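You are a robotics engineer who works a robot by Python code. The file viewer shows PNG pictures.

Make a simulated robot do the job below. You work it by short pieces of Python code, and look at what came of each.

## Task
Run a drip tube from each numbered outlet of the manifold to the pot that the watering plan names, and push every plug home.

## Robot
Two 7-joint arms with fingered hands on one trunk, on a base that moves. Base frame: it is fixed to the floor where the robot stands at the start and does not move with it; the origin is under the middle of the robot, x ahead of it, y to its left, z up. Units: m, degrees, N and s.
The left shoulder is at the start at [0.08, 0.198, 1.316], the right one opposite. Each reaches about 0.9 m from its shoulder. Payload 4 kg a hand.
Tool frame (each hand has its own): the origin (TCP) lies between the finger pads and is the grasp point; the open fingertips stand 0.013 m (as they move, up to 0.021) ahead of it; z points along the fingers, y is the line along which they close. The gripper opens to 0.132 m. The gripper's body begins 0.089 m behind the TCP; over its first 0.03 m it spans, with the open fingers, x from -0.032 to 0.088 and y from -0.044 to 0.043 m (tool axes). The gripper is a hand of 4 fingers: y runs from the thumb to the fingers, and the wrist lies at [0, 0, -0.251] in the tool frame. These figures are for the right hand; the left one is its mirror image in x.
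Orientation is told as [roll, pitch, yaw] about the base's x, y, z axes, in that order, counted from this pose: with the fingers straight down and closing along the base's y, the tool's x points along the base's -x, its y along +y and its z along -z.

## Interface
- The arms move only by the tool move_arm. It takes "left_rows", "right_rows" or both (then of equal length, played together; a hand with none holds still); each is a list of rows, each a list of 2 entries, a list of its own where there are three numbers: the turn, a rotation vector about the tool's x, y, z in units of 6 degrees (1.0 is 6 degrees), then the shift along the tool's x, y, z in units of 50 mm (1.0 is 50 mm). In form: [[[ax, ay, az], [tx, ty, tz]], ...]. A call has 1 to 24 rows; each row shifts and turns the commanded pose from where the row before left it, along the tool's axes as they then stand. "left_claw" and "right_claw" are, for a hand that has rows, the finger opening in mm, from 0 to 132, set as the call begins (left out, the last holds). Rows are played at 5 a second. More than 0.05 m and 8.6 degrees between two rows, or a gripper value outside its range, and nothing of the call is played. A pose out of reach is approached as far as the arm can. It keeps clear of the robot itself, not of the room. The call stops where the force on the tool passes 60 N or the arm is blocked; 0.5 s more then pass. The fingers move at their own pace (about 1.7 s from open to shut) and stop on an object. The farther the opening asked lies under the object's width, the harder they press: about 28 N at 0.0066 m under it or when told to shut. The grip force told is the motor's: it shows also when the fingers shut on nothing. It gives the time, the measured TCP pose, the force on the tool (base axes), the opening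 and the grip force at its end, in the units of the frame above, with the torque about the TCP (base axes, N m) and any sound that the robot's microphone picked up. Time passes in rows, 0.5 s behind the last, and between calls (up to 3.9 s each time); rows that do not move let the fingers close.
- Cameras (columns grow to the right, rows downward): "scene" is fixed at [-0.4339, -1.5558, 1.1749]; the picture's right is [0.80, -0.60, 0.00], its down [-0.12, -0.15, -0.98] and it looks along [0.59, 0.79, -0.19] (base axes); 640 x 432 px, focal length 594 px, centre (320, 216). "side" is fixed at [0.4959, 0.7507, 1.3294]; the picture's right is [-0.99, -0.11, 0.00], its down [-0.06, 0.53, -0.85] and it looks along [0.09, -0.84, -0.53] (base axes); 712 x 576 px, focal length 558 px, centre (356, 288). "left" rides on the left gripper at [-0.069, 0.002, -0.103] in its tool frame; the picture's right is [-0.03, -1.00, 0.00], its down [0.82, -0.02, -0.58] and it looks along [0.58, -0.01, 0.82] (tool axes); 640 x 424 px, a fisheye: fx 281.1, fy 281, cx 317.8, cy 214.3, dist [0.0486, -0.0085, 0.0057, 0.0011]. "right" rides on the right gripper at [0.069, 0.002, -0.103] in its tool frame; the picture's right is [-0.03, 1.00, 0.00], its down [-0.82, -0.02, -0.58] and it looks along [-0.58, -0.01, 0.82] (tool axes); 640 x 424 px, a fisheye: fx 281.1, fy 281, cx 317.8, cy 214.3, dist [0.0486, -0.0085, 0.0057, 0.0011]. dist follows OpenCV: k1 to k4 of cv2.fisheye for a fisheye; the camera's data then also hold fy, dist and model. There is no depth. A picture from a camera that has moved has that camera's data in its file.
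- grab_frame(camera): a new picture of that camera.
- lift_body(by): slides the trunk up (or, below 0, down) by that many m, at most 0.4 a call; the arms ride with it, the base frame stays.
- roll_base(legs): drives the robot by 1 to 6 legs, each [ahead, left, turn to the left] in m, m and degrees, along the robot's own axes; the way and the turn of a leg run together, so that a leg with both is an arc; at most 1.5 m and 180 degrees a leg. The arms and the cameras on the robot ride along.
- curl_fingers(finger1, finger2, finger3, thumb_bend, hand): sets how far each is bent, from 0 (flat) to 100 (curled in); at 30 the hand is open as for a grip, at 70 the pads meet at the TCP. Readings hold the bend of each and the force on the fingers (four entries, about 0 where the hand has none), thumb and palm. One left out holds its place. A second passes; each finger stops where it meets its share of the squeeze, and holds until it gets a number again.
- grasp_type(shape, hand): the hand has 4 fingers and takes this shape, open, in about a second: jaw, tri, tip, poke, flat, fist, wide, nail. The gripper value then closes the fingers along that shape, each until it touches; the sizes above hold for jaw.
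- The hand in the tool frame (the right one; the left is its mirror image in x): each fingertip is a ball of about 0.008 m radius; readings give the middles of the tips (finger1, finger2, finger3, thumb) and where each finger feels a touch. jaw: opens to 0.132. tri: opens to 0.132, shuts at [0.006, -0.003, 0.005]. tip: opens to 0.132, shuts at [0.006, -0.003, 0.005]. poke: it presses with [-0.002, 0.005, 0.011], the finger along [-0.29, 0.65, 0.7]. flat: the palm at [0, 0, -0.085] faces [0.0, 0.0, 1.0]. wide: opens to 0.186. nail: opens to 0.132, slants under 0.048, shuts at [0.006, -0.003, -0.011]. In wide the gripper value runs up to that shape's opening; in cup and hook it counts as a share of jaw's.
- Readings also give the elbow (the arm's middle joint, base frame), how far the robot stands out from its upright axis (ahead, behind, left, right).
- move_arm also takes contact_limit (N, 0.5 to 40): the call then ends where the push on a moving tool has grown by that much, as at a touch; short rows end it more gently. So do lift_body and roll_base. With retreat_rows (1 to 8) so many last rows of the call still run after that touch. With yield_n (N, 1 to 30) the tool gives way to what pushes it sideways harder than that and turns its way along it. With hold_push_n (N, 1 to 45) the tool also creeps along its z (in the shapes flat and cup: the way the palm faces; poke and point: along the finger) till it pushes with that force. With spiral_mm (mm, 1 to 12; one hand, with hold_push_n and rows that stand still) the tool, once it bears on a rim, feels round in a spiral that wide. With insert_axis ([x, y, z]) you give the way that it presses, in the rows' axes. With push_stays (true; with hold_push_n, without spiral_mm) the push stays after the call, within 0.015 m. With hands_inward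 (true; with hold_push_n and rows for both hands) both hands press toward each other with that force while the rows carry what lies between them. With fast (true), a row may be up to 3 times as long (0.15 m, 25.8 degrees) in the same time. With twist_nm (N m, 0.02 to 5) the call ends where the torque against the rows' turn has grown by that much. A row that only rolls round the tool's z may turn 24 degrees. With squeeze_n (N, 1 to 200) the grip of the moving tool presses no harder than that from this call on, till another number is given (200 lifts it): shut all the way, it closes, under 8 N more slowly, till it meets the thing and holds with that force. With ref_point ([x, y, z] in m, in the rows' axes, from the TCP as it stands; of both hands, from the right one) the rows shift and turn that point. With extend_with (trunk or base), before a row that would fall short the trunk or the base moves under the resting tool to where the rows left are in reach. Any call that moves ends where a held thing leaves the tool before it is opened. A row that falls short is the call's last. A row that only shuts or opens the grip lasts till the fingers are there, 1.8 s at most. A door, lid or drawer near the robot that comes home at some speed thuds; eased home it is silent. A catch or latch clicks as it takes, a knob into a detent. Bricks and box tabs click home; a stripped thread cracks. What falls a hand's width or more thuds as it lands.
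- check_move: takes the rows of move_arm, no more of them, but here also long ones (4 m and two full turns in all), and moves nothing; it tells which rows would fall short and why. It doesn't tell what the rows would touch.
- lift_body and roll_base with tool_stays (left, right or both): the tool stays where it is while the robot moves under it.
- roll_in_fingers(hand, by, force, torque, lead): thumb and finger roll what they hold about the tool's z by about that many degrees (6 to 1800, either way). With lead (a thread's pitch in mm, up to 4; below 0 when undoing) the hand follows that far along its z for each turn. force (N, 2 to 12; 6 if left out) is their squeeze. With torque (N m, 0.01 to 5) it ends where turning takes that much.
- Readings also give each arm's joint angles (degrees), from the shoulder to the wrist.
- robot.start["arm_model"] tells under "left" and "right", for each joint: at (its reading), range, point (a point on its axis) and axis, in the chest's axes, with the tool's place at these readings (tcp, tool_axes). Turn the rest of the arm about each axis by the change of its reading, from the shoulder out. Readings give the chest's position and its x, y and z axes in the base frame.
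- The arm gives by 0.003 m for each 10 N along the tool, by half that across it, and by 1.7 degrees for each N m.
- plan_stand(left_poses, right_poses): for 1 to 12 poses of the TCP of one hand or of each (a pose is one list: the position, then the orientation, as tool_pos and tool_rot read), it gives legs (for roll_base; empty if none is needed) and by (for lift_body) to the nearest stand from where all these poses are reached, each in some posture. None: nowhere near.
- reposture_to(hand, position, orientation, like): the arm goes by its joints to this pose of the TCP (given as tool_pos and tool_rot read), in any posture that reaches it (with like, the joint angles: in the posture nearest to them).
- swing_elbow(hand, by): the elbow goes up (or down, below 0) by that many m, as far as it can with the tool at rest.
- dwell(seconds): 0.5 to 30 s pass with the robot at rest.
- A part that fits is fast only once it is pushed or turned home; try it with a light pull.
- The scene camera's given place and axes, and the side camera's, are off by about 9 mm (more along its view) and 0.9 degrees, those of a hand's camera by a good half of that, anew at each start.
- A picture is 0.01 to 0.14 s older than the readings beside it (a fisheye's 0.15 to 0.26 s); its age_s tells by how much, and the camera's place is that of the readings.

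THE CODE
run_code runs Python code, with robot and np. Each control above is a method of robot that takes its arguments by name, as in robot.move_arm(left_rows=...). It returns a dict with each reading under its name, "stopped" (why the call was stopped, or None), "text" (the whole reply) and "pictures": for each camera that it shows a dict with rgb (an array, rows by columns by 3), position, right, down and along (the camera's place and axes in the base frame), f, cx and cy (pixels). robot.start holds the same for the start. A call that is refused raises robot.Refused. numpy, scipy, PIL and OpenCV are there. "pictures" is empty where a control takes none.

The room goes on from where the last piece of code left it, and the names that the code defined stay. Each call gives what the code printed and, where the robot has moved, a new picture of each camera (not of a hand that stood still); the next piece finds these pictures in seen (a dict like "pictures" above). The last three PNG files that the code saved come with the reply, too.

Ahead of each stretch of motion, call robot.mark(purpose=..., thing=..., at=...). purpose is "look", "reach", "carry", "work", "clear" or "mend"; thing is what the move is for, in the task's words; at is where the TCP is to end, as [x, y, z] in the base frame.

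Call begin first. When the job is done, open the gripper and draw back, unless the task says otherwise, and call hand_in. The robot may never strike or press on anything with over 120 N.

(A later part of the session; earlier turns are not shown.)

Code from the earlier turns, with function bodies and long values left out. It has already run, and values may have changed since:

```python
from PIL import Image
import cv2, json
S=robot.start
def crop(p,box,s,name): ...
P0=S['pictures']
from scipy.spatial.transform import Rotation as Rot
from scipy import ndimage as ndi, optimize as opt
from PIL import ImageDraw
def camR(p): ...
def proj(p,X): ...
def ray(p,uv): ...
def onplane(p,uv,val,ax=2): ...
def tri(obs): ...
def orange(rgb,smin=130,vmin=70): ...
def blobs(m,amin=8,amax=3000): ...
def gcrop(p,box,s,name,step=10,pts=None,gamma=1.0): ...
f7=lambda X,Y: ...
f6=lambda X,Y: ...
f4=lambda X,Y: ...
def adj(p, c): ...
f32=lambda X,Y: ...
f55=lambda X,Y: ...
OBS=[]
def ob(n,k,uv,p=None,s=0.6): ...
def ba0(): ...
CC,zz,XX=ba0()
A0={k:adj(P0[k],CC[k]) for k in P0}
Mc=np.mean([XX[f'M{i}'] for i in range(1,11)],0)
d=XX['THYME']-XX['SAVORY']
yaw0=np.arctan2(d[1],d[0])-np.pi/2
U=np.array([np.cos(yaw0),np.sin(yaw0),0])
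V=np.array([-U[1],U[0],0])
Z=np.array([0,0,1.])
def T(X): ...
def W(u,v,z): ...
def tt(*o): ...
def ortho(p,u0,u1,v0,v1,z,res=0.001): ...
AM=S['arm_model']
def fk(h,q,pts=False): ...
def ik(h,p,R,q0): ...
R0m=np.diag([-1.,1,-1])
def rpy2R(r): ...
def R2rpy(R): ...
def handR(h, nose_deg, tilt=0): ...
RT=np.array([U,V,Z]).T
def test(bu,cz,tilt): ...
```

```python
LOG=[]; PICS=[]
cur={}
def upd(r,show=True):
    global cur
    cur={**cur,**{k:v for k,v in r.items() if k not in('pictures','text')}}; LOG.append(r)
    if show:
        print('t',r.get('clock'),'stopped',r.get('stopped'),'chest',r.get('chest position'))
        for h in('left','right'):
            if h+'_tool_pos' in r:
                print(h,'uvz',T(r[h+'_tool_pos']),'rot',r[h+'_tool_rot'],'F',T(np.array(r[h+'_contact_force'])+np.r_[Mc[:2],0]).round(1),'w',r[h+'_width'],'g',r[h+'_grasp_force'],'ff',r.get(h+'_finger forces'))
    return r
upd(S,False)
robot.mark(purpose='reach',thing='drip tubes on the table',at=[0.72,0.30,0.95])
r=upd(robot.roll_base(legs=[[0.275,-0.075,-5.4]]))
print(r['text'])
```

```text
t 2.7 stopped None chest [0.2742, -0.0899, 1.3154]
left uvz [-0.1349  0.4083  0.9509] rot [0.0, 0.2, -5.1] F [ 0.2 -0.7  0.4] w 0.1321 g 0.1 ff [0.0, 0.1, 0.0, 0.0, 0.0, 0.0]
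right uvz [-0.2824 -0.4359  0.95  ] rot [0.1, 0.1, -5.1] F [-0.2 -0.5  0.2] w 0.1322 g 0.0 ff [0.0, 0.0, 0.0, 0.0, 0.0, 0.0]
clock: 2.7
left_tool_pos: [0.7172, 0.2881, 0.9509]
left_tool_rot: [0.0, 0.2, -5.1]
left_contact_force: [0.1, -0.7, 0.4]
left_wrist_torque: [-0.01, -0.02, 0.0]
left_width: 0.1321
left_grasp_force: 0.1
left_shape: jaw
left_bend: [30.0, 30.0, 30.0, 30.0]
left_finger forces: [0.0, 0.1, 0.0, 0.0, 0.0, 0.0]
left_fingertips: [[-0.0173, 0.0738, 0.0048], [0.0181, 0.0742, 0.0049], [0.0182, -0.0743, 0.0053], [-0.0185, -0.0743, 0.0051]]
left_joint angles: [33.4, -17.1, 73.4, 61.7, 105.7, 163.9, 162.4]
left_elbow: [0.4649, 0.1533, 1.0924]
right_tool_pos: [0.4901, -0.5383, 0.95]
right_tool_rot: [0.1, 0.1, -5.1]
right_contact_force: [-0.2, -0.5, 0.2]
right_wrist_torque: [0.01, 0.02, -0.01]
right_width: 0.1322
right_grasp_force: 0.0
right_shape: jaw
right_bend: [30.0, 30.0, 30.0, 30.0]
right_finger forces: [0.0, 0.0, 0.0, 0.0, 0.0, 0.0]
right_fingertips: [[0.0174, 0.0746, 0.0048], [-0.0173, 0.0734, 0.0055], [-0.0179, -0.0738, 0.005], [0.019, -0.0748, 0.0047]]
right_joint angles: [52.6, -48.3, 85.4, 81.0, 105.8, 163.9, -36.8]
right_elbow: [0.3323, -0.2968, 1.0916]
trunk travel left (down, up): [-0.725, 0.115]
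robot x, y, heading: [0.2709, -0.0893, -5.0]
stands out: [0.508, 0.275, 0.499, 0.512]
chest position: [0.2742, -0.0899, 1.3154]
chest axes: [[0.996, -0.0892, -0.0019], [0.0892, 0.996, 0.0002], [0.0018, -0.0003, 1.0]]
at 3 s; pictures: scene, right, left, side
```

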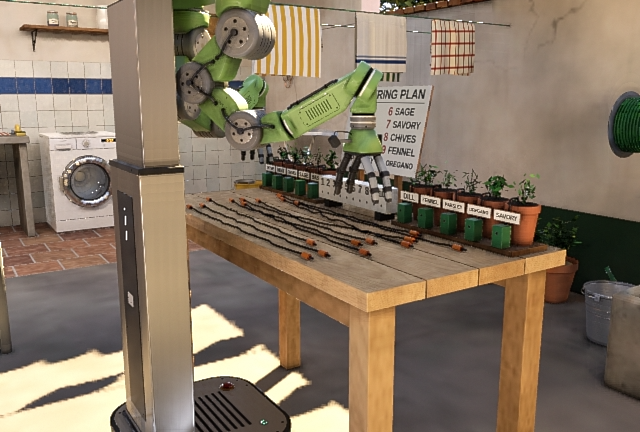

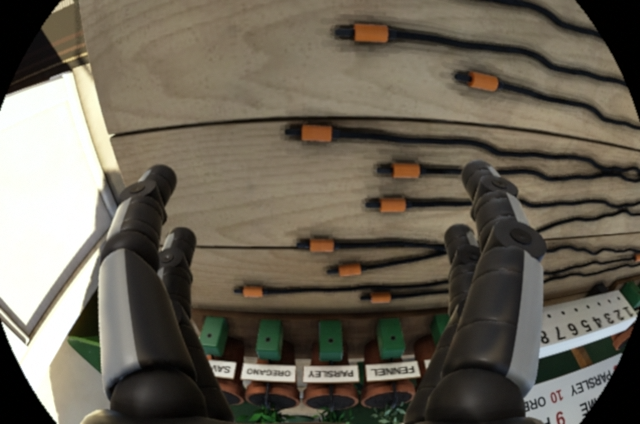

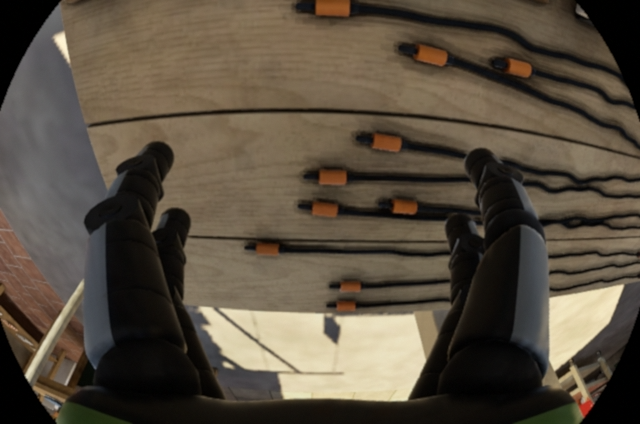

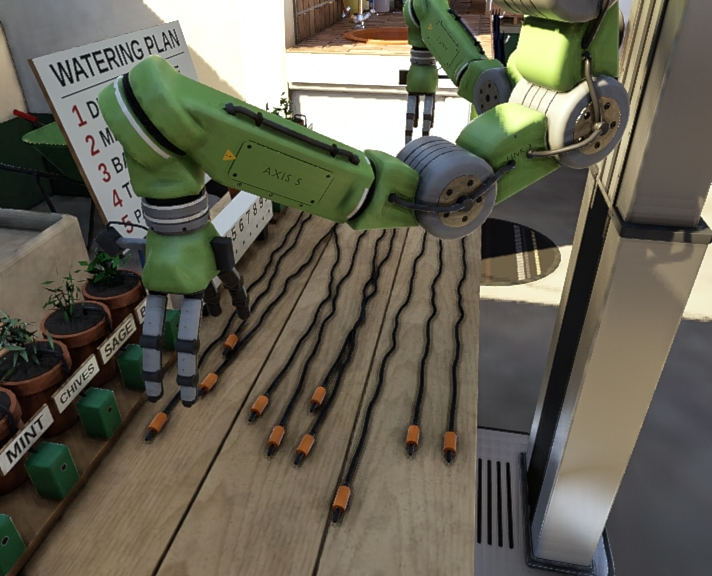

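```python
P1=dict(seen); R1=dict(cur)
for k in('left','right'):
    print(k,[tuple(float(v) for v in np.round(b,1)) for b in blobs(orange(P1[k]['rgb'],125,60),20,900)])
gcrop(P1['left'],(280,0,560,110),5,'a.png',gamma=.7)
gcrop(P1['right'],(190,220,480,400),5,'b.png',gamma=.7)
gcrop(P1['right'],(520,130,640,360),5,'c.png',gamma=.6)
```

```text
left [(332.3, 7.7, 571.0), (431.3, 55.4, 523.0), (519.1, 67.7, 370.0), (386.3, 142.4, 433.0), (332.0, 176.9, 403.0), (404.4, 206.8, 319.0), (324.1, 209.3, 338.0), (266.8, 248.8, 223.0), (350.4, 285.8, 183.0), (2.1, 288.3, 52.0), (345.4, 305.7, 171.0), (14.6, 325.9, 314.0), (49.2, 321.5, 22.0), (73.8, 335.5, 141.0), (71.4, 345.0, 50.0), (28.3, 355.6, 96.0), (58.3, 368.9, 522.0), (51.2, 390.1, 153.0), (591.8, 389.3, 26.0), (578.5, 401.7, 99.0), (588.1, 400.0, 20.0), (54.9, 414.5, 26.0)]
right [(370.7, 32.7, 632.0), (483.4, 81.0, 433.0), (316.0, 132.7, 480.0), (405.5, 169.7, 386.0), (392.2, 204.5, 354.0), (320.9, 244.8, 300.0), (637.3, 256.8, 26.0), (349.3, 269.5, 232.0), (252.0, 290.8, 200.0), (380.9, 297.6, 145.0), (197.5, 313.1, 47.0), (620.9, 337.7, 169.0), (580.9, 357.2, 199.0), (261.5, 361.4, 27.0), (254.3, 389.1, 184.0), (228.4, 387.1, 143.0), (405.9, 387.1, 130.0), (376.4, 390.1, 208.0), (314.7, 391.5, 194.0), (282.8, 391.4, 163.0), (345.4, 391.1, 139.0)]
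at 3 s; pictures: a.png, b.png, c.png
```

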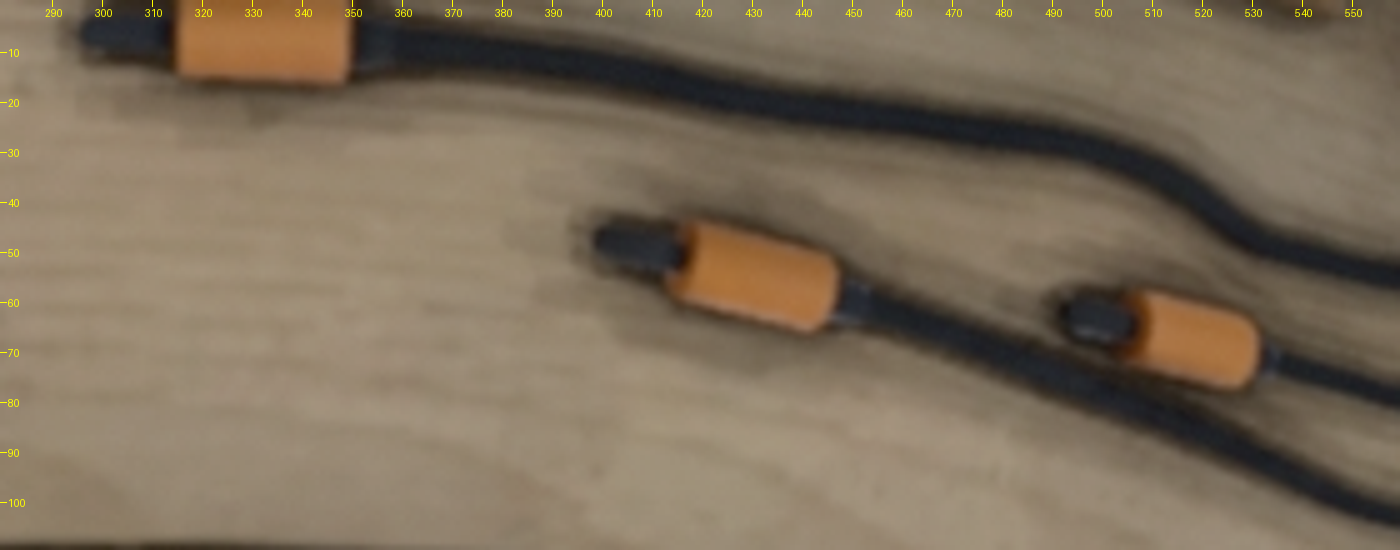

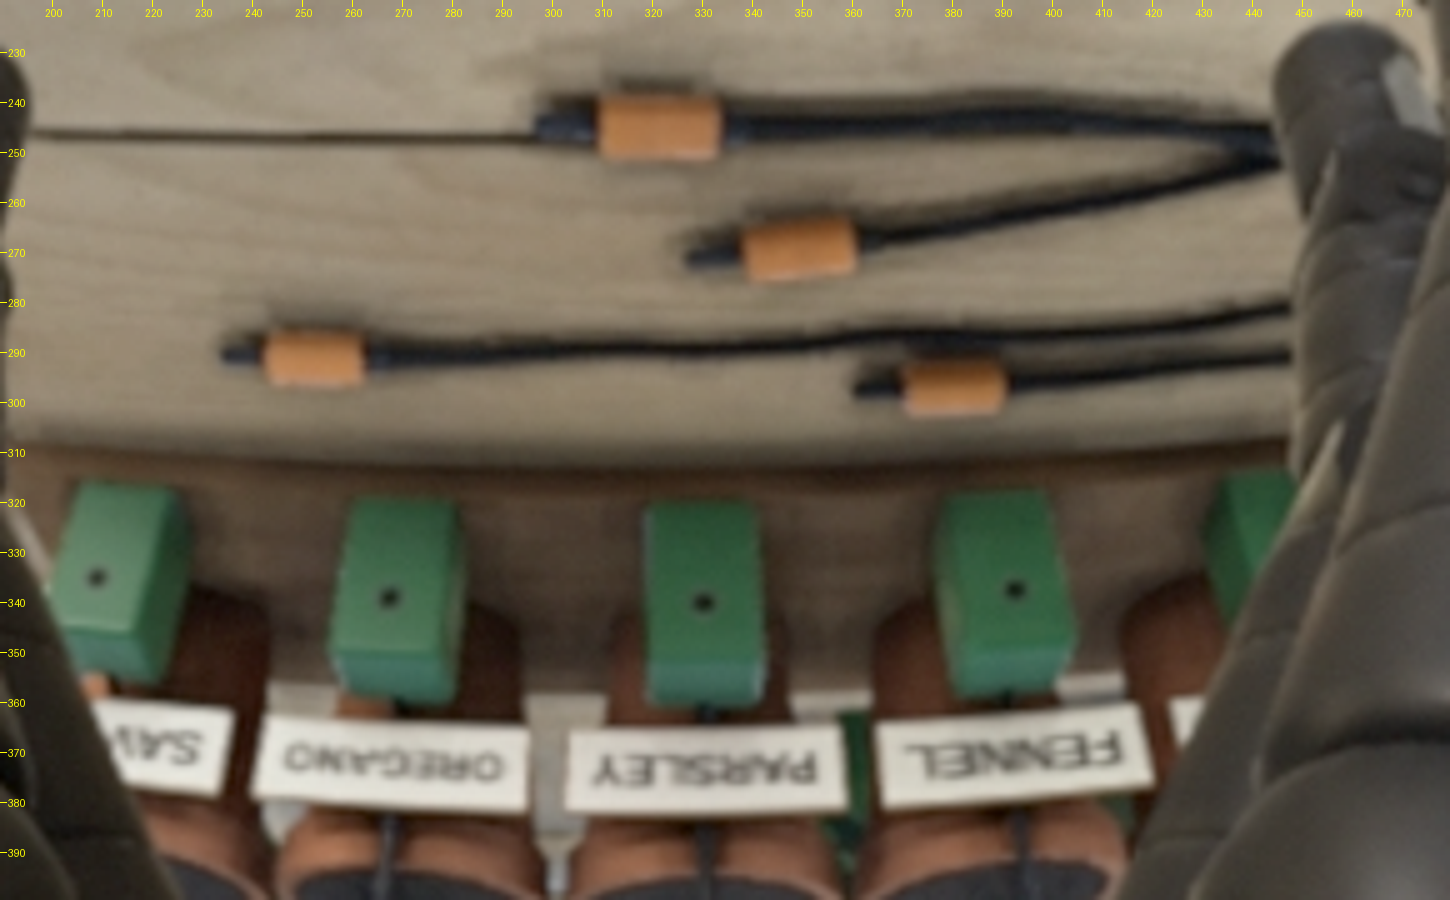

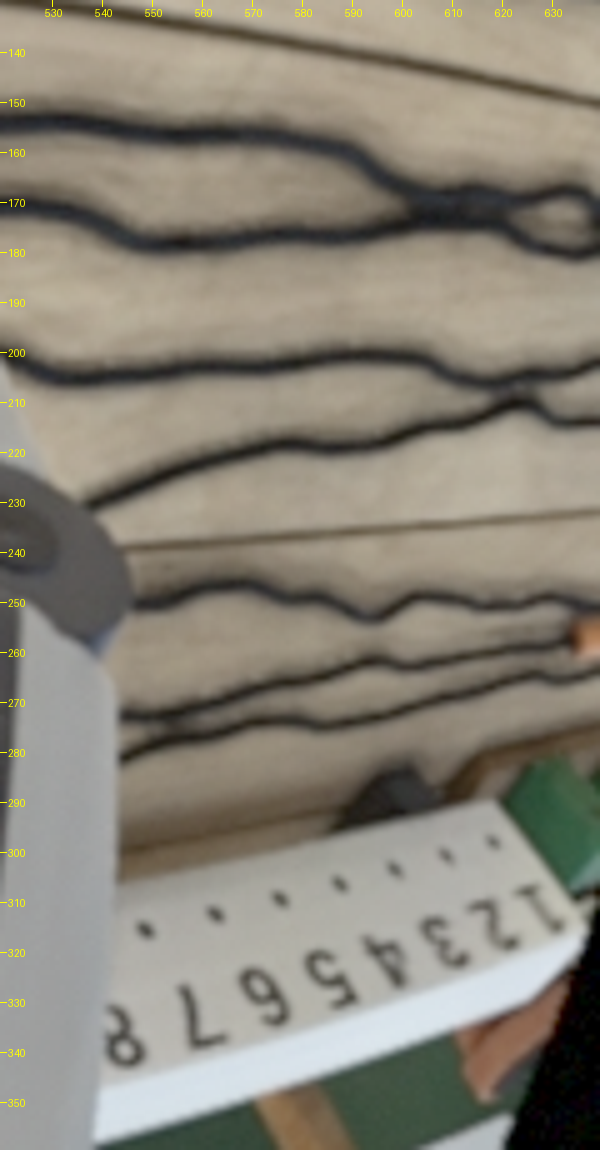

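```python
PL=dict(L=.026,r=.0075,nl=.0145,nr=.0034,cl=.006,cr=.0042)
def hitcyl(o,D,c,a,s0,s1,r):
    oc=o-c; da=D@a; oa=oc@a; Dp=D-da[:,None]*a; op=oc-oa*a
    A=(Dp**2).sum(1); B=Dp@op; C=op@op-r*r; disc=B*B-A*C; ok=disc>0; sq=np.sqrt(np.maximum(disc,0))
    t0=(-B-sq)/A; t1=(-B+sq)/A; da=np.where(abs(da)<1e-9,1e-9,da)
    ta=(s0-oa)/da; tb=(s1-oa)/da
    lo=np.maximum(t0,np.minimum(ta,tb)); hi=np.minimum(t1,np.maximum(ta,tb))
    return np.where(ok&(lo<hi),lo,np.inf)
def Ochan(rgb):
    f=rgb.astype(float); return f[...,0]-1.14*f[...,1]
class Patch:
    def __init__(s,p,X,rad=.024,ss=3):
        s.p=p; q=proj(p,X)[0]; R=int(np.ceil(rad/np.linalg.norm(X-p['position'])*p['f']*1.1))+2
        H,Wd=p['rgb'].shape[:2]
        s.x0=max(0,int(q[0])-R); s.x1=min(Wd,int(q[0])+R+1); s.y0=max(0,int(q[1])-R); s.y1=min(H,int(q[1])+R+1)
        xs=(np.arange((s.x1-s.x0)*ss)+.5)/ss-.5+s.x0; ys=(np.arange((s.y1-s.y0)*ss)+.5)/ss-.5+s.y0
        gx,gy=np.meshgrid(xs,ys); s.sh=gx.shape; s.ss=ss; s.D=ray(p,np.c_[gx.ravel(),gy.ravel()])
        O=Ochan(p['rgb'][s.y0:s.y1,s.x0:s.x1]); s.top=np.percentile(O[O>.5*O.max()],50); s.O=np.clip((O-.12*s.top)/(.76*s.top),0,1)
    def render(s,c,a,pl=None,bl=.7):
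        pl=pl or PL; o=s.p['position']; h=pl['L']/2
        tb=hitcyl(o,s.D,c,a,-h,h,pl['r'])
        tk=np.minimum(hitcyl(o,s.D,c,a,h,h+pl['nl']-.002,pl['nr']),hitcyl(o,s.D,c,a,-h-pl['cl'],-h,pl['cr']))
        tk=np.minimum(tk,hitcyl(o,s.D,c,a,-h-.03,-h,.003))
        m=(tb<tk).astype(np.float32).reshape(s.sh)
        m=cv2.GaussianBlur(m,(0,0),bl*s.ss); m=cv2.resize(m,(s.x1-s.x0,s.y1-s.y0),interpolation=cv2.INTER_AREA)
        return np.clip((m-.12)/.76,0,1)
def lsq(f,x0,st,it=12):
    x=np.array(x0,float); st=np.array(st,float); r=f(x)
    for _ in range(it):
        J=np.array([(f(x+np.eye(len(x))[i]*st[i])-f(x-np.eye(len(x))[i]*st[i]))/2 for i in range(len(x))]).T
        dx=np.linalg.lstsq(J,-r,rcond=None)[0]; ok=False
        for al in(2,1,.5,.25):
            r2=f(x+al*dx*st)
            if r2@r2<r@r: x=x+al*dx*st; r=r2; ok=True; break
        if not ok or abs(dx).max()<.03: break
    return x,r
def axis(deg,pitch=0):
    a=np.radians(deg); p=np.radians(pitch); return (np.cos(a)*U+np.sin(a)*V)*np.cos(p)+np.sin(p)*Z
ZP=.8108
def fitplug(p,X,deg,z=None,size=False):
    z=z or ZP
    q=proj(p,X)[0]; bs=blobs(Ochan(p['rgb'])>18,8,6000); b=min(bs,key=lambda b:np.hypot(b[0]-q[0],b[1]-q[1]))
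    X=onplane(p,b[:2],z)[0]; pa=Patch(p,X); t=T(X)
    if size:
        f=lambda x:(pa.render(W(x[0],x[1],z),axis(x[2]),{**PL,'L':x[3],'r':x[4]})-pa.O).ravel()
        x,r=lsq(f,[t[0],t[1],deg,PL['L'],PL['r']],[.0004,.0004,2,.0006,.0003])
    else:
        f=lambda x:(pa.render(W(x[0],x[1],z),axis(x[2]))-pa.O).ravel()
        x,r=lsq(f,[t[0],t[1],deg],[.0004,.0004,2])
    return x,float(r@r/pa.O.sum())
A1={k:adj(P1[k],CC[k]) for k in P1}
FIT={}
for tag,A,P,lst in (('1',A1,P1,[('left',f'L{i}') for i in range(9)]+[('right',f'R{i}') for i in range(1,10)]),('0',A0,P0,[('left','L0'),('left','L1')]+[('right',f'R{i}') for i in range(8)]+[('side',f'L{i}') for i in range(10)])):
    for k,n in lst:
        x,e=fitplug(A[k],XX[n],90 if n[0]=='L' else -90,size=True); FIT[tag,k,n]=x
        print(tag,k,n,x,round(e,3),((x[:2]-T(XX[n])[:2])*1000).round(1))
```

```text
1 left L0 [-0.4008  0.3596 92.1211  0.0261  0.0069] 0.386 [ 6.2 -2.7]
1 left L1 [-0.3561  0.358  90.6641  0.0261  0.0065] 0.392 [ 6.  -2.8]
1 left L2 [-0.2909  0.463  87.5674  0.0259  0.0068] 0.019 [ 4.3 -2.7]
1 left L3 [-0.232   0.3986 83.8823  0.0262  0.0068] 0.203 [ 3.1 -2.2]
1 left L4 [-0.226   0.3134 86.2211  0.0258  0.0069] 0.024 [ 3.6 -0.5]
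1 left L5 [-0.1937  0.3923 90.4065  0.0266  0.0069] 0.173 [ 2.6 -1.1]
1 left L6 [-0.1548  0.3447 84.1997  0.0254  0.0067] 0.018 [ 2.9 -0.9]
1 left L7 [-0.071   0.3156 85.014   0.0254  0.0068] 0.022 [1.6 0. ]
1 left L8 [-0.065   0.2247 92.2745  0.025   0.0068] 0.034 [2.5 0.3]
1 right R1 [ -0.3573  -0.3952 -90.1642   0.026    0.007 ] 0.012 [ 3.4 -0.2]
1 right R2 [ -0.3258  -0.2892 -92.4379   0.0263   0.0066] 0.017 [ 3.3 -0.8]
1 right R3 [ -0.2698  -0.4397 -94.118    0.0265   0.0067] 0.015 [3.6 0.2]
1 right R4 [ -0.2324  -0.3536 -89.343    0.0258   0.0066] 0.049 [2.9 0.1]
1 right R5 [ -0.1918  -0.3618 -90.0152   0.0259   0.0067] 0.037 [3.9 0.5]
1 right R6 [ -0.1371  -0.4365 -91.5135   0.0268   0.0069] 0.133 [4.4 0.5]
1 right R7 [ -0.0959  -0.4017 -82.1193   0.0269   0.0068] 0.141 [2.9 1.9]
1 right R8 [ -0.0519  -0.531  -88.0362   0.0267   0.0069] 0.022 [4.7 0.1]
1 right R9 [ -0.0378  -0.3549 -89.6747   0.0266   0.0066] 0.032 [3.8 1. ]
0 left L0 [-0.4073  0.3637 91.5257  0.0259  0.0066] 0.023 [-0.3  1.5]
0 left L1 [-0.3621  0.362  90.7894  0.0254  0.0068] 0.022 [-0.1  1.1]
0 right R0 [ -0.4051  -0.3927 -89.9047   0.0258   0.0068] 0.122 [0.6 0.6]
0 right R1 [ -0.3602  -0.3947 -90.3069   0.0261   0.0065] 0.096 [0.5 0.3]
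0 right R2 [ -0.3283  -0.2887 -90.8143   0.0261   0.0062] 0.014 [ 0.8 -0.3]
0 right R3 [ -0.2724  -0.4393 -94.2534   0.0262   0.0066] 0.018 [1.  0.7]
0 right R4 [ -0.234   -0.3531 -89.5649   0.0263   0.0068] 0.42 [1.3 0.6]
0 right R5 [ -0.1951  -0.3615 -87.5391   0.0266   0.0069] 0.445 [0.6 0.8]
0 right R6 [ -0.1396  -0.436  -91.3738   0.0268   0.007 ] 0.176 [1.9 1. ]
0 right R7 [ -0.0987  -0.4019 -80.3053   0.0266   0.0074] 0.216 [0.1 1.7]
0 side L0 [-0.4071  0.3644 90.6097  0.0261  0.0063] 0.022 [-0.1  2.2]
0 side L1 [-0.3617  0.3621 90.026   0.0253  0.0064] 0.025 [0.3 1.3]
0 side L2 [-0.2949  0.4671 87.3649  0.0259  0.0065] 0.027 [0.3 1.4]
0 side L3 [-0.2351  0.4011 83.2855  0.0253  0.0066] 0.075 [-0.1  0.3]
0 side L4 [-0.2292  0.3148 86.2405  0.0261  0.0066] 0.027 [0.4 0.9]
0 side L5 [-0.1961  0.3941 89.7061  0.0262  0.0066] 0.098 [0.2 0.8]
0 side L6 [-0.1569  0.3454 84.763   0.0254  0.0066] 0.054 [ 0.8 -0.1]
0 side L7 [-0.072   0.3152 83.8937  0.026   0.0068] 0.029 [ 0.5 -0.3]
0 side L8 [-0.0671  0.2242 89.6995  0.0261  0.0067] 0.041 [ 0.4 -0.1]
0 side L9 [-0.0397  0.3995 88.8809  0.0259  0.0067] 0.024 [0.1 0.1]
at 3 s; pictures: none, as the robot has not moved
```

```python
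PL['r']=.0068
def grab(k):
    r=robot.grab_frame(camera=k); upd(r,False); return r['pictures'][k]
P2={k:grab(k) for k in('left','right')}
print(LOG[-1]['text'][:600])
for k in P2: print(P1[k]['position'],P2[k]['position'],P1[k]['along'],P2[k]['along'])
for k,n in [('left','L2'),('left','L6'),('left','L7'),('right','R1'),('right','R3'),('right','R8')]:
    x,e=fitplug(adj(P2[k],CC[k]),XX[n],90 if n[0]=='L' else -90); print(n,x,e,((x[:2]-T(XX[n])[:2])*1000).round(1))
```

```text
taken
[0.7887 0.2834 1.0539] [0.7887 0.2834 1.0539] [-0.579   0.0362 -0.8145] [-0.579   0.0362 -0.8145]
[ 0.4219 -0.5304  1.0545] [ 0.4219 -0.5304  1.0545] [ 0.5725 -0.0649 -0.8173] [ 0.5725 -0.0649 -0.8173]
L2 [-0.2908  0.463  86.9927] 0.018865701387151056 [ 4.4 -2.7]
L6 [-0.1548  0.3447 84.6554] 0.021919416215984904 [ 2.9 -0.9]
L7 [-0.071   0.3156 84.9756] 0.023292294372189274 [1.6 0.1]
R1 [ -0.3573  -0.3952 -90.1764] 0.013996213926594102 [ 3.4 -0.2]
R3 [ -0.2698  -0.4398 -94.2215] 0.016925056539021162 [3.6 0.2]
R8 [ -0.052   -0.531  -90.0762] 0.02420653099612068 [4.6 0.1]
at 3 s; pictures: none, as the robot has not moved
```

```python
def holefit(p,uv,R=4,it=2):
    g=p['rgb'].astype(float).mean(2); uv=np.array(uv,float)
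    for _ in range(it+2):
        x0,y0=int(round(uv[0])),int(round(uv[1])); R2=int(np.ceil(R))+1
        ys,xs=np.mgrid[y0-R2:y0+R2+1,x0-R2:x0+R2+1]; a=g[ys,xs]; rr=np.hypot(xs-uv[0],ys-uv[1])
        bg=np.median(a[(rr>R-1)&(rr<R+1)]); lo=a[rr<=R].min(); w=np.clip((bg-a)/(bg-lo+1e-6)-.3,0,None)*(rr<=R)
        uv=np.array([(w*xs).sum(),(w*ys).sum()])/w.sum()
    return uv
OBS=[o for o in OBS if not((o[0][0] in 'LR') and (('0',o[1],o[0]) in FIT))]
for (tag,k,n),x in FIT.items():
    A,P=(A1,P1) if tag=='1' else (A0,P0)
    ob(n,k,proj(A[k],W(x[0],x[1],ZP))[0],P[k],.4)
for n in ['SAVORY','OREGANO','PARSLEY','FENNEL']+[f'M{i}' for i in range(1,8)]:
    g={'SAVORY':(97,577),'OREGANO':(390,597),'PARSLEY':(703,602),'FENNEL':(1015,590)}
    if n in g: uv=(190+g[n][0]/5-.5,220+g[n][1]/5-.5)
    else:
        a=[(494,843),(447,856),(396,870),(340,884),(280,900),(215,915),(146,930)][int(n[1:])-1]; uv=(520+a[0]/5-.5,130+a[1]/5-.5)
    q=holefit(P1['right'],uv,3); print(n,uv,q,proj(A1['right'],XX[n])[0]); ob(n,'right',q,P1['right'],.3)
def ba(show=True,base_sd=None):
    names=sorted({o[0] for o in OBS}); cams=['scene','side','left','right']
    pics=[]; 
    for o in OBS:
        if not any(o[2] is q[1] for q in pics): pics.append((o[1],o[2]))
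    grp=[(k,p,[names.index(o[0]) for o in OBS if o[2] is p],np.array([o[3] for o in OBS if o[2] is p]),np.array([o[4] for o in OBS if o[2] is p])) for k,p in pics]
    hp=[i for i,g in enumerate(grp) if g[0] in('left','right')]; n0=27+6*len(hp)
    kind=np.array([0 if n[0] in 'RL' else 1 if n[1:].isdigit() else 2 for n in names])
    def res(v,det=False):
        C={k:v[6*i:6*i+6] for i,k in enumerate(cams)}; X=v[n0:].reshape(-1,3); r=[]; D=[]
        for k in cams:
            s=1 if k in('scene','side') else .55
            r+=[C[k][:3]/(0.006*s),C[k][3:]/(np.radians(.65)*s)]
        for i,(k,p,idx,uv,sg) in enumerate(grp):
            c=C[k].copy()
            if i in hp:
                e=v[27+6*hp.index(i):33+6*hp.index(i)]; c=c+e; r+=[e[:3]/.0005,e[3:]/np.radians(.1)]
            e=(proj(adj(p,c),X[idx])-uv); r.append((e/sg[:,None]).ravel()); D.append((k,np.sqrt((e**2).mean()).round(2)))
        r.append((X[:,2]-v[24:27][kind])/.0003)
        return D if det else np.concatenate(r)
    v=np.r_[np.concatenate([CC[k] for k in cams]),zz,np.zeros(6*len(hp)),np.concatenate([XX[n] for n in names])]
    s=opt.least_squares(res,v,loss='soft_l1',x_scale=.001,max_nfev=40); v=s.x
    if show: print('cost',s.cost,len(s.fun),res(v,True)); print(v[27:n0].reshape(-1,6)*1000)
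    return {k:v[6*i:6*i+6] for i,k in enumerate(cams)},v[24:27],dict(zip(names,v[n0:].reshape(-1,3)))
CC,zz,XX=ba(); print(CC,zz)
for n in XX: print(n,T(XX[n]))
```

```text
SAVORY (208.9, 334.9) [209.0066 335.0564] [208.1786 333.5617]
OREGANO (267.5, 338.9) [267.4892 339.0197] [266.1071 337.4702]
PARSLEY (330.1, 339.9) [330.3659 340.0894] [330.285  338.7959]
FENNEL (392.5, 337.5) [392.6049 337.4953] [392.5547 336.2702]
M1 (618.3, 298.1) [618.1591 297.9584] [618.2232 296.9061]
M2 (608.9, 300.7) [608.7733 300.7032] [608.7169 299.6003]
M3 (598.7, 303.5) [598.4472 303.408 ] [598.4315 302.3423]
M4 (587.5, 306.3) [587.4769 306.3183] [587.4166 305.1993]
M5 (575.5, 309.5) [575.5871 309.3281] [575.5643 308.1074]
M6 (562.5, 312.5) [562.6727 312.3887] [562.4922 311.1699]
M7 (548.7, 315.5) [548.6568 315.5532] [548.3527 314.3242]
cost 14.95748324148039 312 [('side', np.float64(0.18)), ('scene', np.float64(0.13)), ('right', np.float64(0.16)), ('left', np.float64(0.09)), ('right', np.float64(0.06)), ('left', np.float64(0.04))]
[[-0.0372  0.1573 -0.039  -1.0316  0.2782 -0.6629]
 [-0.087   0.115   0.0648 -0.6021 -0.8169  0.1984]
 [ 0.0135 -0.199   0.0572  1.6756 -0.6771  0.2377]
 [ 0.0717 -0.0765 -0.0855  0.3414  0.3464 -0.0262]]
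{'scene': array([ 0.006 ,  0.0032, -0.0026, -0.0048,  0.023 ,  0.0074]), 'side': array([-0.0028, -0.0002, -0.0038, -0.0013, -0.0047,  0.0112]), 'left': array([-0.0007,  0.0018, -0.0009, -0.0034, -0.0089,  0.0023]), 'right': array([-0.0011, -0.0017,  0.0008,  0.0054, -0.0067, -0.008 ])} [0.8078 0.8493 0.8495]
BASIL [0.0011 0.2501 0.8495]
CHIVES [0.0007 0.4274 0.8495]
DILL [ 0.0022 -0.2494  0.8495]
FENNEL [ 0.0023 -0.3376  0.8494]
L0 [-0.4083  0.3636  0.8077]
L1 [-0.3626  0.3616  0.8077]
L2 [-0.2957  0.468   0.8078]
L3 [-0.2355  0.4018  0.8078]
L4 [-0.2295  0.3153  0.8078]
L5 [-0.1964  0.3951  0.8078]
L6 [-0.1569  0.3465  0.8078]
L7 [-0.0718  0.3165  0.8078]
L8 [-0.0664  0.2247  0.8077]
L9 [-0.0394  0.4011  0.8078]
M1 [0.0008 0.163  0.8493]
M10 [ 0.0016 -0.1613  0.8492]
M2 [0.001  0.127  0.8493]
M3 [0.001  0.0908 0.8493]
M4 [0.0011 0.0548 0.8493]
M5 [0.0012 0.019  0.8493]
M6 [ 0.0013 -0.0171  0.8493]
M7 [ 0.0016 -0.053   0.8492]
M8 [ 0.0015 -0.0893  0.8492]
M9 [ 0.0014 -0.1252  0.8492]
MINT [0.0003 0.5161 0.8495]
OREGANO [ 0.0027 -0.5145  0.8494]
PARSLEY [ 0.0028 -0.4259  0.8495]
R0 [-0.405  -0.3939  0.8078]
R1 [-0.3596 -0.3958  0.8077]
R2 [-0.3279 -0.2893  0.8078]
R3 [-0.2716 -0.4407  0.8077]
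R4 [-0.234  -0.3542  0.8078]
R5 [-0.1935 -0.3625  0.8077]
R6 [-0.1388 -0.4375  0.8078]
R7 [-0.0973 -0.4028  0.8078]
R8 [-0.0538 -0.5323  0.8078]
R9 [-0.0398 -0.3561  0.8078]
SAGE [0.0008 0.339  0.8495]
SAVORY [ 0.0027 -0.6029  0.8495]
THYME [0.0004 0.605  0.8495]
at 3 s; pictures: none, as the robot has not moved
```

```python
ZP=float(zz[0]); 
from scipy.interpolate import PchipInterpolator, CubicSpline
def pose(h): return np.array(cur[h+'_tool_pos'],float), rpy2R(cur[h+'_tool_rot'])
def dense(start,wps,N=400):
    # smooth curve through waypoints [(p,R)], returns samples and their cost in rows
    P=[start[0]]+[w[0] for w in wps]; Rs=[start[1]]+[w[1] for w in wps]
    rv=[np.zeros(3)]
    for R in Rs[1:]:
        a=Rot.from_matrix(R@start[1].T).as_rotvec(); n=np.linalg.norm(a)
        if n>1e-6:
            b=a*(1-2*np.pi/n)
            if np.linalg.norm(b-rv[-1])<np.linalg.norm(a-rv[-1]): a=b
        rv.append(a)
    Y=np.c_[np.array([T(p) for p in P]),np.array(rv)]
    return Y
def plan(paths,step=.045,ang=8.0,n=None,ease=True,starts=None):
    # paths: {hand:[(p,R),...]}; with two hands and equal waypoint counts the waypoints are passed together
    st={h:(starts or {}).get(h) or pose(h) for h in paths}; Y={h:dense(st[h],paths[h]) for h in paths}
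    seg={h:np.maximum(np.maximum(np.linalg.norm(np.diff(Y[h][:,:3],axis=0),axis=1)/step,np.degrees(np.linalg.norm(np.diff(Y[h][:,3:],axis=0),axis=1))/ang),1e-3) for h in paths}
    if len({len(s) for s in seg.values()})==1:
        m=np.max(list(seg.values()),0); seg={h:m for h in paths}
    s=np.linspace(0,1,600); D={}
    for h in paths:
        k=np.r_[0,np.cumsum(seg[h])]/seg[h].sum(); D[h]=PchipInterpolator(k,Y[h])(s)
    c=np.max([np.maximum(np.linalg.norm(np.diff(D[h][:,:3],axis=0),axis=1)/step,np.degrees(np.linalg.norm(np.diff(D[h][:,3:],axis=0),axis=1))/ang) for h in paths],0)
    C=np.r_[0,np.cumsum(c+1e-9)]
    def wts(n):
        w=np.ones(n)
        if ease and n>=3: w[0]=.6; w[-1]=.45
        if ease and n>=6: w[-2]=.8
        return w
    if n is None:
        n=1
        while wts(n).sum()<C[-1]: n+=1
    t=np.cumsum(wts(n))/wts(n).sum()*C[-1]; out={}
    for h in paths:
        y=np.array([np.interp(t,C,D[h][:,i]) for i in range(6)]).T
        out[h]=[(W(*a[:3]),Rot.from_rotvec(a[3:]).as_matrix()@st[h][1]) for a in y]
    return out,st
def torows(st,seq):
    p,R=st; rows=[]
    for q,Q in seq:
        rows.append([[float(x) for x in np.degrees(Rot.from_matrix(R.T@Q).as_rotvec())/6],[float(x) for x in R.T@(q-p)/.05]]); p,R=q,Q
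    return rows
def go(paths,claw=None,check=False,hold=0,show=True,step=.045,ang=8.0,n=None,ease=True,**kw):
    seq,st=plan(paths,step,ang,n,ease); rows={h:torows(st[h],seq[h])+[[[0,0,0],[0,0,0]]]*hold for h in paths}
    N=len(next(iter(rows.values())))
    if check:
        assert N<=24,N
        r=robot.check_move(**{h+'_rows':rows[h] for h in rows}); print(N,'rows:',r['text']); return r
    for i in range(0,N,24):
        a={h+'_rows':rows[h][i:i+24] for h in rows}
        if claw and i==0: a.update({h+'_claw':claw[h] for h in claw})
        r=upd(robot.move_arm(**a,**kw),show and i+24>=N)
        if r['stopped']: print('STOPPED',r['stopped']); break
    if show:
        for h in paths:
            p,R=pose(h); print('  err',h,(RT.T@(p-paths[h][-1][0])*1000).round(1),np.degrees(Rot.from_matrix(R@paths[h][-1][1].T).as_rotvec()).round(1),'q',cur[h+'_joint angles'])
        extra=[l for l in r['text'].split('\n') if not l.startswith(('left_','right_','clock','trunk travel','robot x','stands out','chest'))]
        if extra: print('  ',extra)
    return r
pa={'left':[(W(-.085,.33,.925),handR('left',90))],'right':[(W(-.17,-.385,.925),handR('right',-35))]}
go(pa,check=True)
```

```text
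13 rows: right hand would fall short: row 2, 3, 4, 5, 6, 7, 8, 9, 10, 11, 12, 13 (row 2: the arm would meet the robot's body; short by 0.011 m and 3.0 degrees; another posture of the arm reaches the last pose; with extend_with the robot looks for a place from which the rows are in reach)
left fingertips at the last pose, as now bent (base frame): [[0.832, 0.181, 0.921], [0.835, 0.217, 0.921], [0.688, 0.231, 0.921], [0.684, 0.195, 0.921]]
right fingertips at the last pose, as now bent (base frame): [[0.639, -0.431, 0.922], [0.666, -0.454, 0.922], [0.57, -0.567, 0.922], [0.543, -0.543, 0.922]]
at 3 s; pictures: scene, side
```

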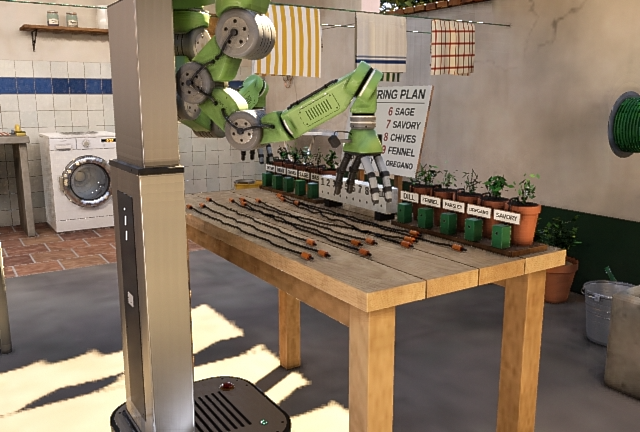

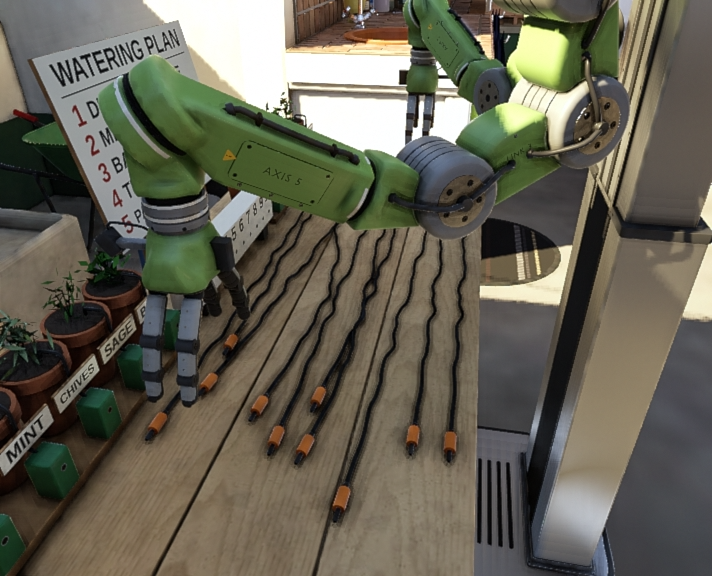

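```python
def chk(paths,pr=True):
    st={h:pose(h) for h in paths}
    r=robot.check_move(**{h+'_rows':torows(st[h],paths[h]) for h in paths})
    t='\n'.join(l for l in r['text'].split('\n') if 'fingertips' not in l)
    if pr: print(t)
    return t
HR=lambda u,v,z,n,t=0:(W(u,v,z),handR('right',n,t)); HL=lambda u,v,z,n,t=0:(W(u,v,z),handR('left',n,t))
chk({'right':[HR(-.22,-.45,.925,-15),HR(-.16,-.41,.915,-40),HR(-.14,-.415,.87,-90),HR(-.14,-.415,.814,-90),HR(-.14,-.40,.88,-90),HR(-.25,-.39,.89,-90),HR(-.33,-.38,.89,-90),HR(-.405,-.372,.89,-90),HR(-.405,-.372,.814,-90)]})
chk({'left':[HL(-.085,.33,.925,90),HL(-.07,.295,.814,90),HL(-.07,.31,.88,90),HL(-.25,.35,.89,90),HL(-.33,.35,.89,90),HL(-.405,.342,.89,90),HL(-.405,.342,.814,90)]})
chk({'right':[HR(-.22,-.45,.925,-15),HR(-.16,-.41,.915,-40),HR(-.14,-.415,.87,-90),HR(-.2,-.38,.9,-90),HR(-.2,-.25,.92,-60),HR(-.15,-.1,.92,-30),HR(-.1,0,.9,0),HR(-.06,.127,.856,0),HR(-.035,.127,.856,0)]})
chk({'right':[HR(-.22,-.45,.925,-15),HR(-.15,-.55,.9,0),HR(-.035,-.603,.856,0)]})
for h in('left','right'): print(fk(h,cur[h+'_joint angles'],True)[2])
```

```text
every row is in reach
left hand would fall short: row 4, 5, 6, 7 (row 4: the arm would meet the robot's body; short by 0.067 m and 0.0 degrees; another posture of the arm reaches the last pose; with extend_with the robot looks for a place from which the rows are in reach)
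right hand would fall short: row 5, 6, 7, 8 (row 5: the arm would meet the robot's body; short by 0.053 m and 13.0 degrees; another posture of the arm reaches the last pose; with extend_with the robot looks for a place from which the rows are in reach)
every row is in reach
[[ 0.0784  0.1973  0.1003]
 [ 0.0785  0.1973  0.0003]
 [ 0.0375  0.1701 -0.1603]
 [ 0.1708  0.258  -0.2233]
 [ 0.2569  0.3148 -0.2092]
 [ 0.4098  0.4157 -0.1117]
 [ 0.4098  0.4158 -0.1817]]
[[ 0.0784 -0.1978  0.1002]
 [ 0.0785 -0.1978  0.0002]
 [ 0.0025 -0.0982 -0.1116]
 [ 0.0816 -0.2014 -0.2237]
 [ 0.1442 -0.2833 -0.2095]
 [ 0.2552 -0.4287 -0.1116]
 [ 0.2554 -0.4288 -0.1816]]
at 3 s; pictures: scene, side
```

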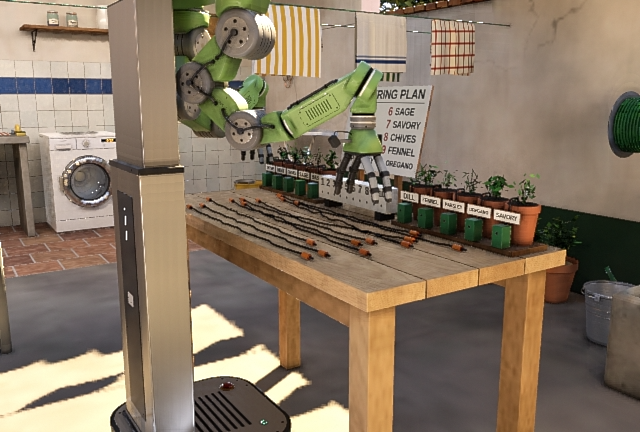

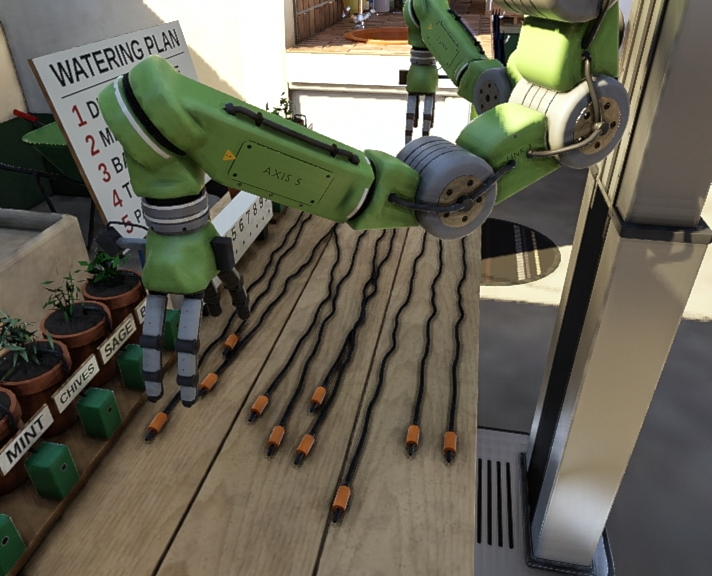

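```python
pa={'left':[HL(-.085,.33,.92,90)],'right':[HR(-.21,-.44,.93,-14),HR(-.15,-.405,.915,-35)]}
r=go(pa,check=True)
if 'fall short' not in r['text']:
    robot.mark(purpose='reach',thing='plugs of the first drip tube',at=[float(x) for x in pa['left'][-1][0]])
    r=go(pa,claw={'left':26,'right':26})
    print(cur['left_fingertips'],cur['right_fingertips'],cur['left_bend'])
```

```text
13 rows: every row is in reach
left fingertips at the last pose, as now bent (base frame): [[0.832, 0.181, 0.916], [0.835, 0.217, 0.916], [0.688, 0.231, 0.916], [0.684, 0.195, 0.916]]
right fingertips at the last pose, as now bent (base frame): [[0.657, -0.452, 0.912], [0.684, -0.476, 0.912], [0.588, -0.588, 0.912], [0.561, -0.565, 0.912]]
t 6.5 stopped None chest [0.2718, -0.0887, 1.3275]
left uvz [-0.0851  0.3314  0.9209] rot [0.0, -0.2, -95.2] F [-0.8 -0.5  0.2] w 0.0259 g 0.0 ff [0.0, 0.0, 0.1, 0.0, 0.0, 0.0]
right uvz [-0.1535 -0.4045  0.9166] rot [0.2, -0.2, -40.4] F [ 0.3  0.5 -0.7] w 0.0256 g 0.1 ff [0.0, 0.0, 0.1, 0.1, 0.0, 0.0]
  err left [-0.1  1.4  0.9] [-0.2  0.   0.3] q [20.3, -17.8, 72.1, 56.4, 123.8, 143.3, 103.3]
  err right [-3.5  0.5  1.6] [ 0.  -0.3  0.1] q [33.2, -23.7, 66.7, 71.5, 116.9, 151.7, 29.0]
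   ["left joints allow a turn about the tool's z of: [280.0, -80.0]", "right joints allow a turn about the tool's z of: [150.0, -210.0]"]
[[-0.0184, 0.0204, 0.0046], [0.0183, 0.0209, 0.005], [0.018, -0.0212, 0.0047], [-0.0175, -0.0208, 0.0051]] [[0.0177, 0.0203, 0.0049], [-0.0175, 0.0207, 0.0058], [-0.0172, -0.0199, 0.0048], [0.0184, -0.021, 0.0045]] [62.0, 62.0, 62.0, 62.0]
at 7 s; pictures: scene, right, left, side
```

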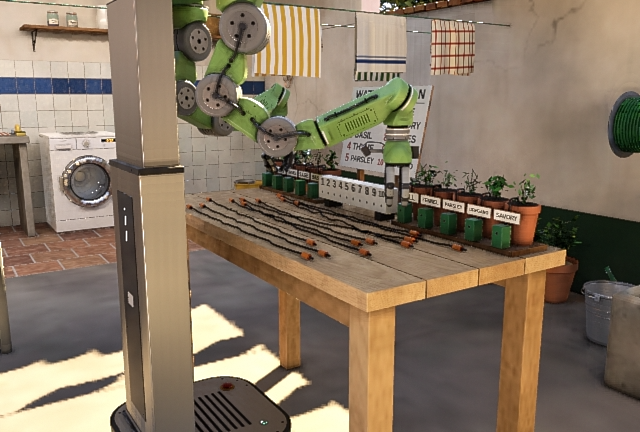

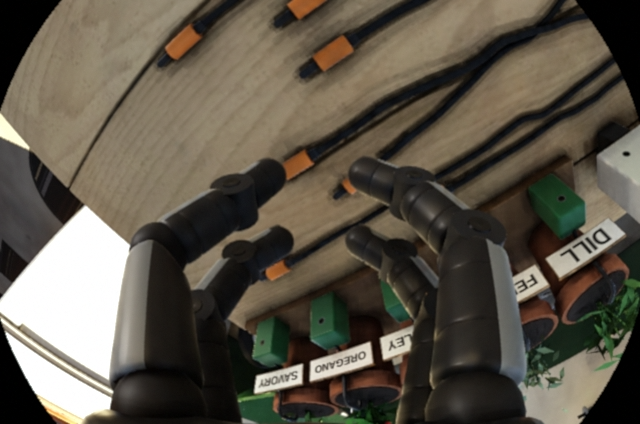

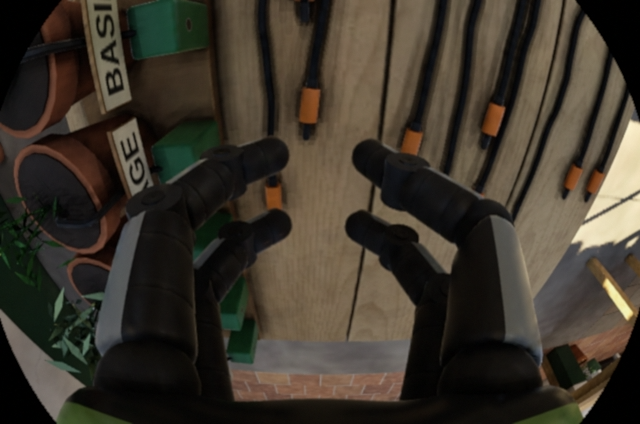

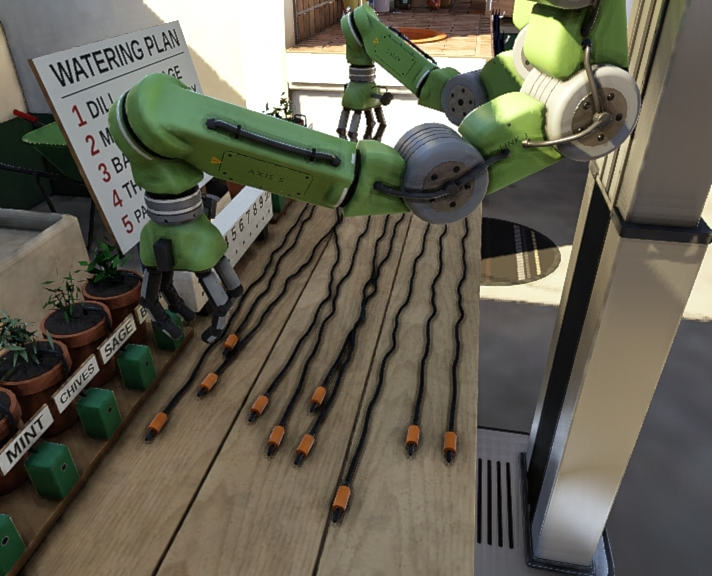

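```python
P3=dict(seen); R3=dict(cur); A3={k:adj(P3[k],CC[k]) for k in P3}
def toolview(p,h,x,res=.0002,yr=.075,z0=-.1,z1=.025,ps=None):
    tp,tR=ps or pose(h); ys=np.arange(-yr,yr,res); zs=np.arange(z0,z1,res); yy,zz_=np.meshgrid(ys,zs)
    X=tp+np.c_[np.full(yy.size,x),yy.ravel(),zz_.ravel()]@tR.T
    q=proj(p,X).astype(np.float32).reshape(len(zs),len(ys),2)
    a=cv2.remap(p['rgb'],q[...,0],q[...,1],cv2.INTER_CUBIC); a=(255*(a/255.)**.55).astype(np.uint8)
    im=Image.fromarray(a); d=ImageDraw.Draw(im)
    for y in np.arange(-.07,.071,.01):
        for z in np.arange(-.09,.021,.01): d.ellipse([((y+yr)/res-1,(z-z0)/res-1),((y+yr)/res+1,(z-z0)/res+1)],fill=(255,0,0) if abs(y)<1e-6 or abs(z)<1e-6 else (0,255,255))
    for t in cur[h+'_fingertips']:
        if abs(t[0]-x)<.005: d.ellipse([((t[1]-.008+yr)/res,(t[2]-.008-z0)/res),((t[1]+.008+yr)/res,(t[2]+.008-z0)/res)],outline=(255,255,0))
    return np.array(im)
Image.fromarray(np.vstack([np.hstack([toolview(A3['right'],'right',.018),toolview(A3['right'],'right',-.018)]),np.hstack([toolview(A3['left'],'left',-.018),toolview(A3['left'],'left',.018)])])).save('a.png')
gcrop(P3['right'],(400,0,610,130),7,'b.png',gamma=.45)
gcrop(P3['side'],(110,190,280,380),6,'c.png',gamma=.55)
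```

```text
at 7 s; pictures: a.png, b.png, c.png
```

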